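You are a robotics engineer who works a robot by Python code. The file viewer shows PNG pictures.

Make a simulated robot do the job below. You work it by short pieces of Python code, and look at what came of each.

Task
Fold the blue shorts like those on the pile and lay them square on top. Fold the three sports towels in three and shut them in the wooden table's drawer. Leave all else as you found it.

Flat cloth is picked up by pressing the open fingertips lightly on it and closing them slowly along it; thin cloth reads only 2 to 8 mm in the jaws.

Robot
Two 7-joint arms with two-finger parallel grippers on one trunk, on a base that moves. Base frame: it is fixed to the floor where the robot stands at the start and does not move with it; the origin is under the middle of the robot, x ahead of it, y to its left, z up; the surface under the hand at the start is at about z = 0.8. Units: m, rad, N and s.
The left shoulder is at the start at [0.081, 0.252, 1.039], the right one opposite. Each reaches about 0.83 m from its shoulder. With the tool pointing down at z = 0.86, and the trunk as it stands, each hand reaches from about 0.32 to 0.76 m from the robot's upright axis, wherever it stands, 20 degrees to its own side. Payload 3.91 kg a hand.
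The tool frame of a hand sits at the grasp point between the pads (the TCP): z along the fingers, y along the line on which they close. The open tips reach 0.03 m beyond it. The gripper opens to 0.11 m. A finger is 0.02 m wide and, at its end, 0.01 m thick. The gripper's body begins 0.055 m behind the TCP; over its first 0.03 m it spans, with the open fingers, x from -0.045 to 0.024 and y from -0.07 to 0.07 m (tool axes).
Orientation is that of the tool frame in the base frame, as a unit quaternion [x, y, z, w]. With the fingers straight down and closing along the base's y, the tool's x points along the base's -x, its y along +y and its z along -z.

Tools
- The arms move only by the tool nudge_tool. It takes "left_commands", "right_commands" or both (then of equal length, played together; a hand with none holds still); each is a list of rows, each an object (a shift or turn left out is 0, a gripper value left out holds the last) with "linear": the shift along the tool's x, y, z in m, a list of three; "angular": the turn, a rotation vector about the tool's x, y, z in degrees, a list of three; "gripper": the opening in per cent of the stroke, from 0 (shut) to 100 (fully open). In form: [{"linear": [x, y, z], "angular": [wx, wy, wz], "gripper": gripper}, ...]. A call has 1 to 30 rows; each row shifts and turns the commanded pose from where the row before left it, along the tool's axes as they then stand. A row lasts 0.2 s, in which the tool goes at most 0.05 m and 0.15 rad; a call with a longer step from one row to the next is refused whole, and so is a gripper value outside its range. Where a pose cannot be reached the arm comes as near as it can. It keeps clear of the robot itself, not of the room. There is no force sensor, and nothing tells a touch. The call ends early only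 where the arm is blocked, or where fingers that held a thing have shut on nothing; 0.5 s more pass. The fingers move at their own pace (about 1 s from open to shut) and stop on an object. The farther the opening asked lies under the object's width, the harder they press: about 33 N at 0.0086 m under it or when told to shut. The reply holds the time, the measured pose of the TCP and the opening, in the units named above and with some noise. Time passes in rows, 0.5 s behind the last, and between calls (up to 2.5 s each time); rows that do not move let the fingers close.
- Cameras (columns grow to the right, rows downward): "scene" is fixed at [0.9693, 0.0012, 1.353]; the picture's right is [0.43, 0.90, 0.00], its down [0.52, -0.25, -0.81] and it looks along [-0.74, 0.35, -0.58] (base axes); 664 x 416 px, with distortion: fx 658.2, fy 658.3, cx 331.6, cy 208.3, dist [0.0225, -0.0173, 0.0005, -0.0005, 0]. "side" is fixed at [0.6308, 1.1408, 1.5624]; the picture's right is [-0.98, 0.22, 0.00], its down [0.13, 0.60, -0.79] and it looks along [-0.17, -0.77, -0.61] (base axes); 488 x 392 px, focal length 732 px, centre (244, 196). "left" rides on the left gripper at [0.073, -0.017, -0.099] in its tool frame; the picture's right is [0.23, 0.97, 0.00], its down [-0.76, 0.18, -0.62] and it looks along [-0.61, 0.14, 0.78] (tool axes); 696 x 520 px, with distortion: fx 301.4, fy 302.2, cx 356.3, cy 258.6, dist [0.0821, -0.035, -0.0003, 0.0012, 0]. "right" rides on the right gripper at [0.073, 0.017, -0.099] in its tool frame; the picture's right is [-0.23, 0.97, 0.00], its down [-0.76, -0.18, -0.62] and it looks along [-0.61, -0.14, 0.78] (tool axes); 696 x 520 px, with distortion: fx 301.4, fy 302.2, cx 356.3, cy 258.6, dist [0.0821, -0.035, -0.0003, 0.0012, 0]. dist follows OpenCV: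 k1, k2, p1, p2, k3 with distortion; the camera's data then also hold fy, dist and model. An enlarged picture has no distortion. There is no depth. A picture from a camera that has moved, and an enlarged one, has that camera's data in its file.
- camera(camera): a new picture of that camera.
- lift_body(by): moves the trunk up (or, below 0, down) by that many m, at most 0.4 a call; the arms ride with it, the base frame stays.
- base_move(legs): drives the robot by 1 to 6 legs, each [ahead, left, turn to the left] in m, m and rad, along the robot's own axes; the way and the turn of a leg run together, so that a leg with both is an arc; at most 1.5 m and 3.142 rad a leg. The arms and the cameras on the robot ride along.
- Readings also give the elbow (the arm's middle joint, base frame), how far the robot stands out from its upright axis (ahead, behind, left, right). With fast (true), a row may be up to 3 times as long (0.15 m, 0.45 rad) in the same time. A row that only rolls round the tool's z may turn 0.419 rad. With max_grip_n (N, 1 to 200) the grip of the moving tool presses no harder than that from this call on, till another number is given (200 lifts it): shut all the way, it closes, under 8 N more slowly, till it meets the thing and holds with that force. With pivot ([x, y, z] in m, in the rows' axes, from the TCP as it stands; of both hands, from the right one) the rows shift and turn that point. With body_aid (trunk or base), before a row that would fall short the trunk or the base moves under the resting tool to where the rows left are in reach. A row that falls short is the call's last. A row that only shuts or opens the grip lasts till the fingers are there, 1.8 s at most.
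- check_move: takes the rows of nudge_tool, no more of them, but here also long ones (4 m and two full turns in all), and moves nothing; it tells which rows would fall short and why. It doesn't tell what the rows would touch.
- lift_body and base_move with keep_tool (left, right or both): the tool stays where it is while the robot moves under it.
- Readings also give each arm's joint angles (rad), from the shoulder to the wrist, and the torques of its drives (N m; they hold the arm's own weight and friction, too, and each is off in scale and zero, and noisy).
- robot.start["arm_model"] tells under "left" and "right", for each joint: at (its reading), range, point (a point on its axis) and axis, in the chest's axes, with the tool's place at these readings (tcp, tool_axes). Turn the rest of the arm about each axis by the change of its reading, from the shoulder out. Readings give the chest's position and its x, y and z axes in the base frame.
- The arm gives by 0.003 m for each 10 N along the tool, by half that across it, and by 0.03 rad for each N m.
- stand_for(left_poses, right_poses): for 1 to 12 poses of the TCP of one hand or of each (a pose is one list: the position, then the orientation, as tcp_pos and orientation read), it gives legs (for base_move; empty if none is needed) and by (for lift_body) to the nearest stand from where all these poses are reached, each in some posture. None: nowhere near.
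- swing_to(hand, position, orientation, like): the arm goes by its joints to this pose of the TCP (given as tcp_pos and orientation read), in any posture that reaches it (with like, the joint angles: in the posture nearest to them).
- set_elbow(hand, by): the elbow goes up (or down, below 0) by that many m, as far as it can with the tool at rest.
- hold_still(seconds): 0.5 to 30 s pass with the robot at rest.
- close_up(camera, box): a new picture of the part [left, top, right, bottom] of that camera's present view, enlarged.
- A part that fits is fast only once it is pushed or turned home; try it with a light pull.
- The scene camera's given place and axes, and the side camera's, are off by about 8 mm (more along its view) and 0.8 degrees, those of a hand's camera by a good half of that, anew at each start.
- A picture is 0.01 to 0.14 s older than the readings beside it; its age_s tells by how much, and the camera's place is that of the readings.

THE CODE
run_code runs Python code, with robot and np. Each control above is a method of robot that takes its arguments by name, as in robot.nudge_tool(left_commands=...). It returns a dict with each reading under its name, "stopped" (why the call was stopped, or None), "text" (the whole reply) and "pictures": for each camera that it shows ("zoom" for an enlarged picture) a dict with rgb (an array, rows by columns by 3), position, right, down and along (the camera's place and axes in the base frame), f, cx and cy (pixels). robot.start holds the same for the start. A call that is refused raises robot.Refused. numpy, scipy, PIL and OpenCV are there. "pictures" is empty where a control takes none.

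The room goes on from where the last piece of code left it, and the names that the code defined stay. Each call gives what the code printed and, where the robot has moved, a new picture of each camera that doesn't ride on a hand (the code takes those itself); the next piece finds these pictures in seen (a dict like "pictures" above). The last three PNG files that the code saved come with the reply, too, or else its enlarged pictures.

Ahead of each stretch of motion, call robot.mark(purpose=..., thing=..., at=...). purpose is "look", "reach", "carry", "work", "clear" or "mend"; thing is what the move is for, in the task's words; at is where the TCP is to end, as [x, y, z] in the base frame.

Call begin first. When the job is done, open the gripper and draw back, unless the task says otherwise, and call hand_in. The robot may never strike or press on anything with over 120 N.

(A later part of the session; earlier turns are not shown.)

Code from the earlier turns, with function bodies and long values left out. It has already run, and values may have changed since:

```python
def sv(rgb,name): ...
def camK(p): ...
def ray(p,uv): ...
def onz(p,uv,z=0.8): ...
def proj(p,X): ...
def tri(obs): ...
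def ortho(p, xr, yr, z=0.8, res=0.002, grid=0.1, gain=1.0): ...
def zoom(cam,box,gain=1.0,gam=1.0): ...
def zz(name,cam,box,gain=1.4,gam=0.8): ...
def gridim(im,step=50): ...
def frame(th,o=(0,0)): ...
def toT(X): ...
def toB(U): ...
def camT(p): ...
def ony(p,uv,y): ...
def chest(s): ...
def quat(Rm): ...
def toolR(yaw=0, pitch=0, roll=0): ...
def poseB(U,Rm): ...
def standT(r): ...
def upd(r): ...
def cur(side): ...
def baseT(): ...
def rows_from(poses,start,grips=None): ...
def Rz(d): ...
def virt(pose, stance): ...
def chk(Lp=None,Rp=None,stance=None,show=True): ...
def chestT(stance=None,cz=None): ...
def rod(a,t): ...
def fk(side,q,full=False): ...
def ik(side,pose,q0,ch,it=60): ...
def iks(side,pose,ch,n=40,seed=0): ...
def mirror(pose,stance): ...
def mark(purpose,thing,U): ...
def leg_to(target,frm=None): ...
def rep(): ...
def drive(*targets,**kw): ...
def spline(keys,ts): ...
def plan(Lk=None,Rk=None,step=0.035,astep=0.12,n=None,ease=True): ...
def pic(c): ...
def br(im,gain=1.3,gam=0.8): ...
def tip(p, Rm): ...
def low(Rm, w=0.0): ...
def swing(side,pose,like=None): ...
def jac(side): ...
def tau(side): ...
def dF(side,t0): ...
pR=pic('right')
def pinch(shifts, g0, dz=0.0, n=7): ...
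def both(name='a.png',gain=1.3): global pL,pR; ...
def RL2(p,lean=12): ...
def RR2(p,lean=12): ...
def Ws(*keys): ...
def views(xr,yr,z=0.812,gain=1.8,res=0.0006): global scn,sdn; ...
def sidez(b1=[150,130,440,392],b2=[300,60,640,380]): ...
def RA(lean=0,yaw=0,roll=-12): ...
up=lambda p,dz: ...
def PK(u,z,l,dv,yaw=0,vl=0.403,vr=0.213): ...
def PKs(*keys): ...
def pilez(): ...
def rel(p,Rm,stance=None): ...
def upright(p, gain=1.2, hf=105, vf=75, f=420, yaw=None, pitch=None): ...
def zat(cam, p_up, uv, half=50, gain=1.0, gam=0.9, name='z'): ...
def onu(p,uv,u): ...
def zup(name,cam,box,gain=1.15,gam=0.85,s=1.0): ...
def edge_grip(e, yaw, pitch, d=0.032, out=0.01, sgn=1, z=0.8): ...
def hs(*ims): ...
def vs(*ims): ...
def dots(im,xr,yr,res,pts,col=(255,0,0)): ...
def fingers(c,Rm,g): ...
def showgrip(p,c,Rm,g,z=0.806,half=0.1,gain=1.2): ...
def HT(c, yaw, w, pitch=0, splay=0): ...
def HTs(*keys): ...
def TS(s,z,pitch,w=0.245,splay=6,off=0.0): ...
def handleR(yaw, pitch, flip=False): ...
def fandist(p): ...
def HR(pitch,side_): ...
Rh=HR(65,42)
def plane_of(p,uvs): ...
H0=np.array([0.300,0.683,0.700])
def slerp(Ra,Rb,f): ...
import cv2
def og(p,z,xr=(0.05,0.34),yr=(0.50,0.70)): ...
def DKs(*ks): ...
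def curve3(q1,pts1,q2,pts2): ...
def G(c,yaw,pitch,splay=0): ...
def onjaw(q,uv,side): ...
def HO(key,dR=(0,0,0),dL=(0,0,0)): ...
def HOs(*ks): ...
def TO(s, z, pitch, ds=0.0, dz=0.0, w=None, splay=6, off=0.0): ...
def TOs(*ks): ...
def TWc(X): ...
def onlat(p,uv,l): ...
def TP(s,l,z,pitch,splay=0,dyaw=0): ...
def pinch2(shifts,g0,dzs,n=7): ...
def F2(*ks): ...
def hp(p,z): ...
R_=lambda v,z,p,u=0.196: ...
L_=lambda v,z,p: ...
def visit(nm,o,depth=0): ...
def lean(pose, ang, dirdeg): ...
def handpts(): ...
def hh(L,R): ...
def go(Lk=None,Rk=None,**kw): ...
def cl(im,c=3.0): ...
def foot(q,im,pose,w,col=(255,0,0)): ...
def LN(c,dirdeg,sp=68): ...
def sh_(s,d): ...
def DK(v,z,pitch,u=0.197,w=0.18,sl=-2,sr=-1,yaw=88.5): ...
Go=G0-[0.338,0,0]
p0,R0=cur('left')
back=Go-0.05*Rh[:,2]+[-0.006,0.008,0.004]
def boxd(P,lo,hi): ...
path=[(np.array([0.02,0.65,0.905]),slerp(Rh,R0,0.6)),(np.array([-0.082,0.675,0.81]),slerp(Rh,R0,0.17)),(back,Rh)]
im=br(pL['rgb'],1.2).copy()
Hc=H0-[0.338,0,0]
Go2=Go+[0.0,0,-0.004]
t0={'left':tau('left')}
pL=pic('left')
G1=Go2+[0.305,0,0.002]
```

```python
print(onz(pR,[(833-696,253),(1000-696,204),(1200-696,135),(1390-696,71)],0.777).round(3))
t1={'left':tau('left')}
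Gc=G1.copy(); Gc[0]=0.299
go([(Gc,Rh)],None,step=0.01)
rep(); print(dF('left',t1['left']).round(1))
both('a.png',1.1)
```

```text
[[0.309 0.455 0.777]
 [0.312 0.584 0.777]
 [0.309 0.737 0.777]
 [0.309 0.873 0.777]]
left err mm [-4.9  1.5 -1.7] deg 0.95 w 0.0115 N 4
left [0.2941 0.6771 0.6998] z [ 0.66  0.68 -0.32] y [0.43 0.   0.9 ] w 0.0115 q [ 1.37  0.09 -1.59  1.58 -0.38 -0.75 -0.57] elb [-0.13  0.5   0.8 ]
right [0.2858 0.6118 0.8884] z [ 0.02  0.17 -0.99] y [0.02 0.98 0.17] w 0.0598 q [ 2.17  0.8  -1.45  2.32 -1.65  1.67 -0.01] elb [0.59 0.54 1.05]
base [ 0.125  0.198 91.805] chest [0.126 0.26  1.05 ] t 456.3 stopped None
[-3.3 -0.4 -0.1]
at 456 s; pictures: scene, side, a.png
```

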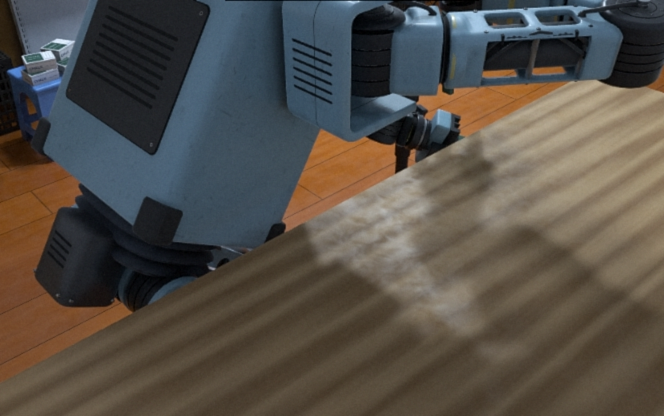

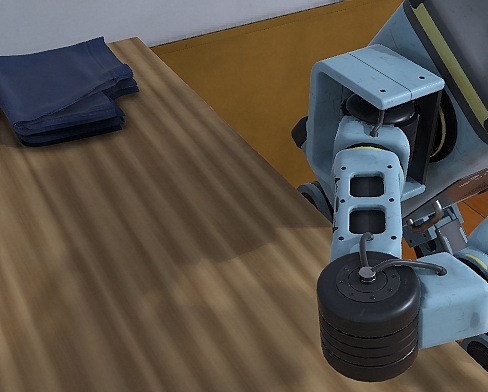

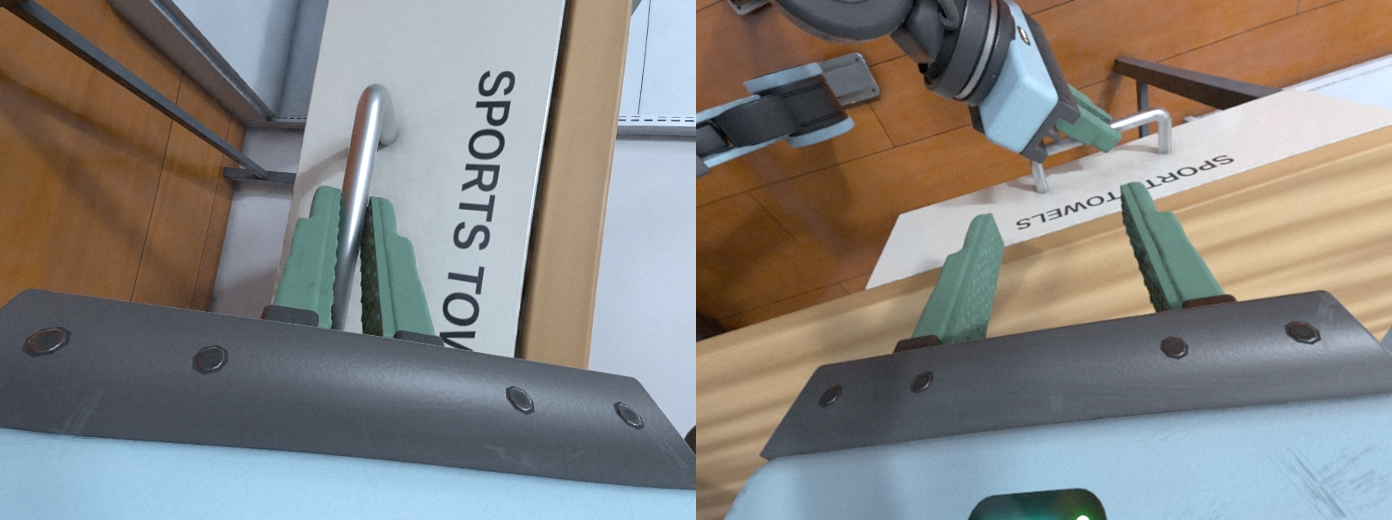

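```python
t2={'left':tau('left')}
Gc[0]=0.305
go([(Gc.copy(),Rh)],None,step=0.003)
rep(); print(dF('left',t2['left']).round(1))
both('a.png',1.1)
```

```text
left err mm [-8.7  1.7 -1.6] deg 0.95 w 0.0115 N 3
left [0.2963 0.6774 0.6999] z [ 0.66  0.68 -0.32] y [0.43 0.   0.9 ] w 0.0115 q [ 1.37  0.08 -1.59  1.57 -0.38 -0.75 -0.57] elb [-0.13  0.5   0.8 ]
right [0.285  0.6117 0.8887] z [ 0.02  0.17 -0.98] y [0.02 0.98 0.17] w 0.0598 q [ 2.17  0.8  -1.45  2.32 -1.65  1.67 -0.01] elb [0.59 0.54 1.05]
base [ 0.125  0.198 91.805] chest [0.125 0.259 1.05 ] t 457.0 stopped None
[-11.3  -4.5   5.6]
at 457 s; pictures: scene, side, a.png
```

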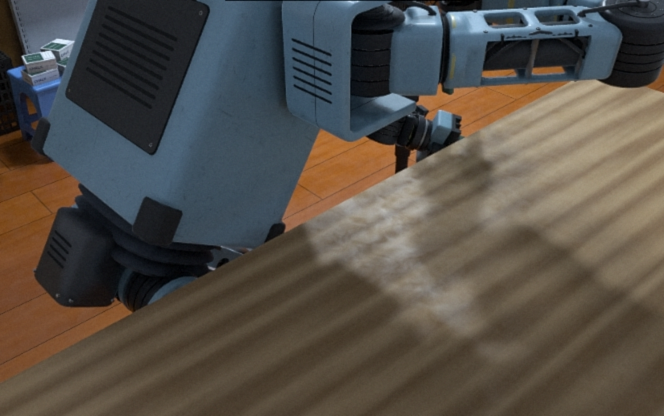

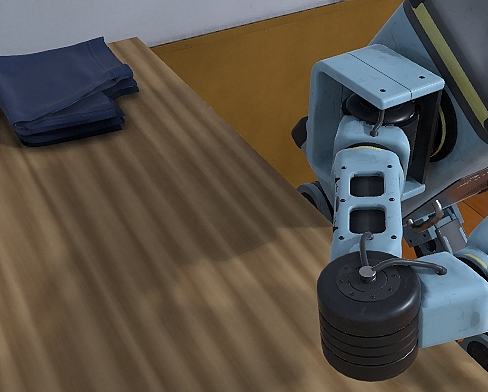

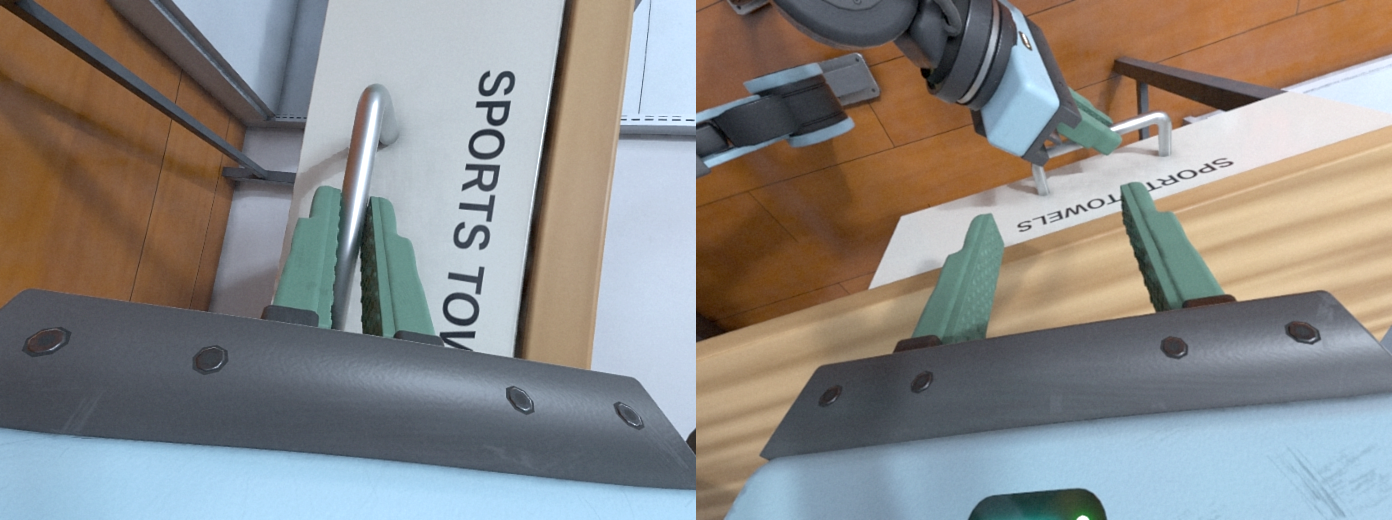

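```python
pc=np.array([0.2972,0.6765,0.7005])
bk=pc-0.05*Rh[:,2]+[-0.004,0.004,0.002]
end=np.array([0.14,0.605,0.755])
mark('clear',"wooden table's drawer",end)
go([(pc,Rh)],None,n=1)
r=upd(robot.nudge_tool(left_commands=[{'gripper':32}]))
go([(bk,Rh),(end,Rh)],None,gl=[32,32,60,85,85],step=0.028)
rep()
both('a.png',1.1)
```

```text
left err mm [-1.   0.9 -0.7] deg 0.81 w 0.0115 N 1
left err mm [-1.7 -0.2 -0.5] deg 0.42 w 0.0934 N 7
left [0.1383 0.6048 0.7545] z [ 0.68  0.67 -0.32] y [ 0.43 -0.    0.9 ] w 0.0934 q [ 1.38  0.61 -1.62  2.23 -0.37 -0.87 -0.61] elb [-0.3   0.47  0.83]
right [0.2864 0.6117 0.8884] z [ 0.02  0.17 -0.99] y [0.02 0.98 0.17] w 0.0598 q [ 2.19  0.81 -1.47  2.32 -1.64  1.66 -0.01] elb [0.59 0.54 1.05]
base [ 0.125  0.198 91.805] chest [0.126 0.259 1.049] t 459.9 stopped None
at 460 s; pictures: scene, side, a.png
```

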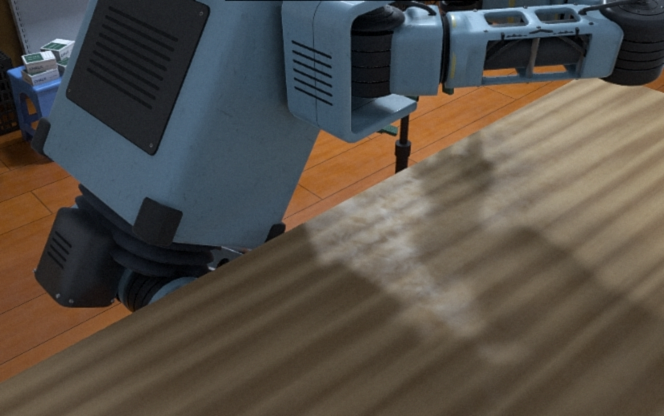

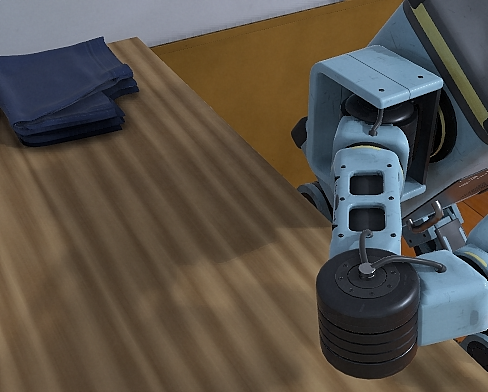

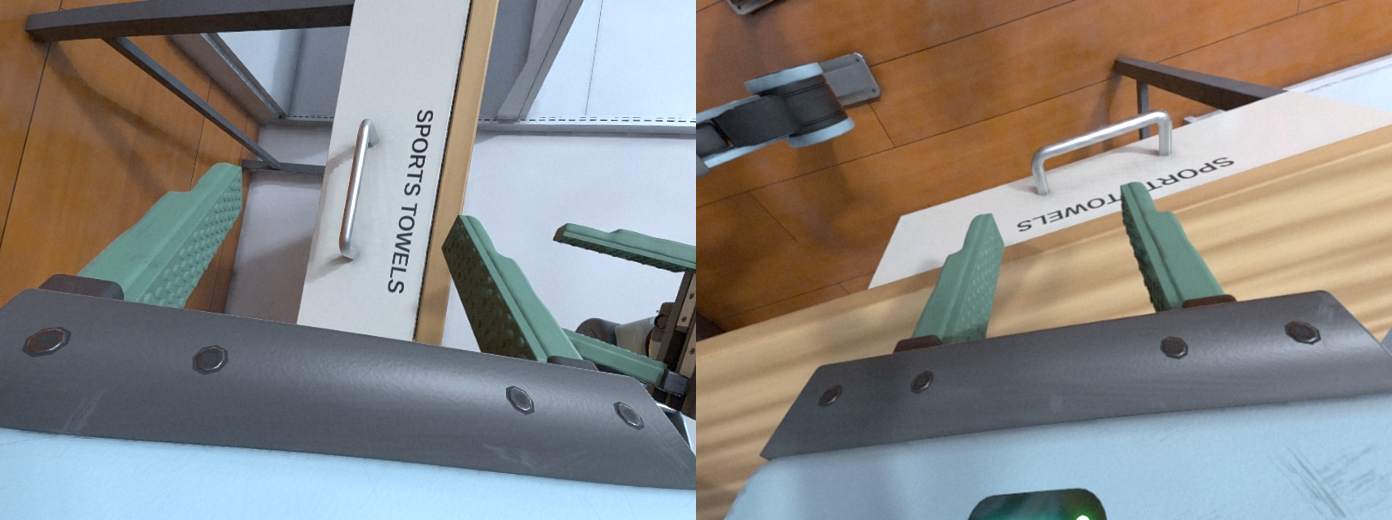

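```python
im=zz('p','side',[0,20,170,160],1.6,0.7); sv(im,'a.png')
s0=robot.start['pictures']
sv(np.hstack([np.asarray(s0['scene']['rgb']),np.asarray(seen['scene']['rgb'])]).astype(np.uint8),'b.png')
sv(np.hstack([np.asarray(s0['side']['rgb']),np.asarray(seen['side']['rgb'])]).astype(np.uint8),'c.png')
```

```text
at 460 s; pictures: a.png, b.png, c.png
```

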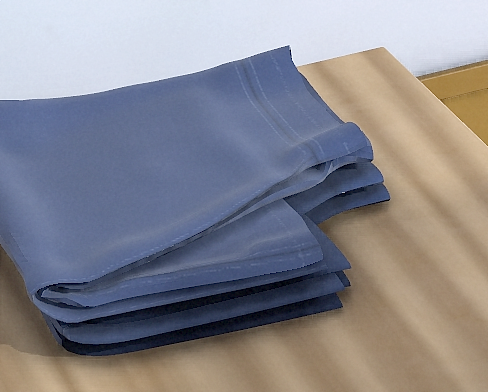

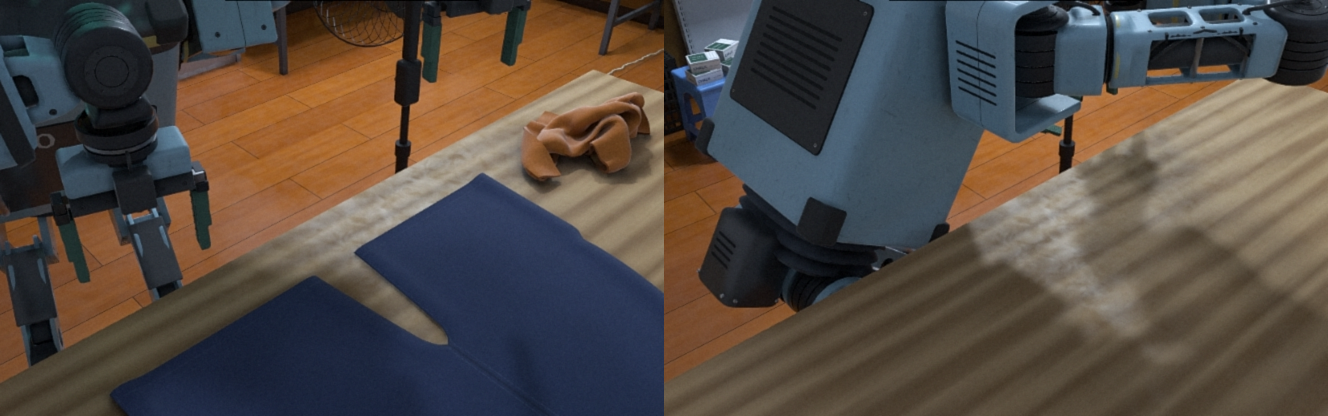

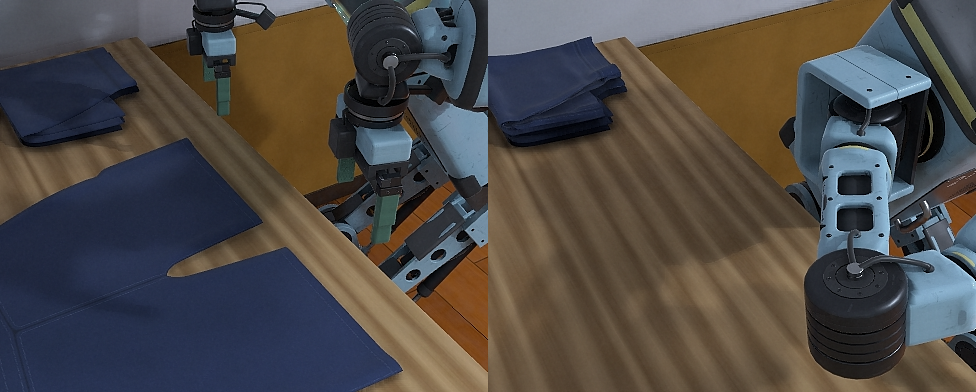

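Request:
hand_in()

```text
Handed in.
```

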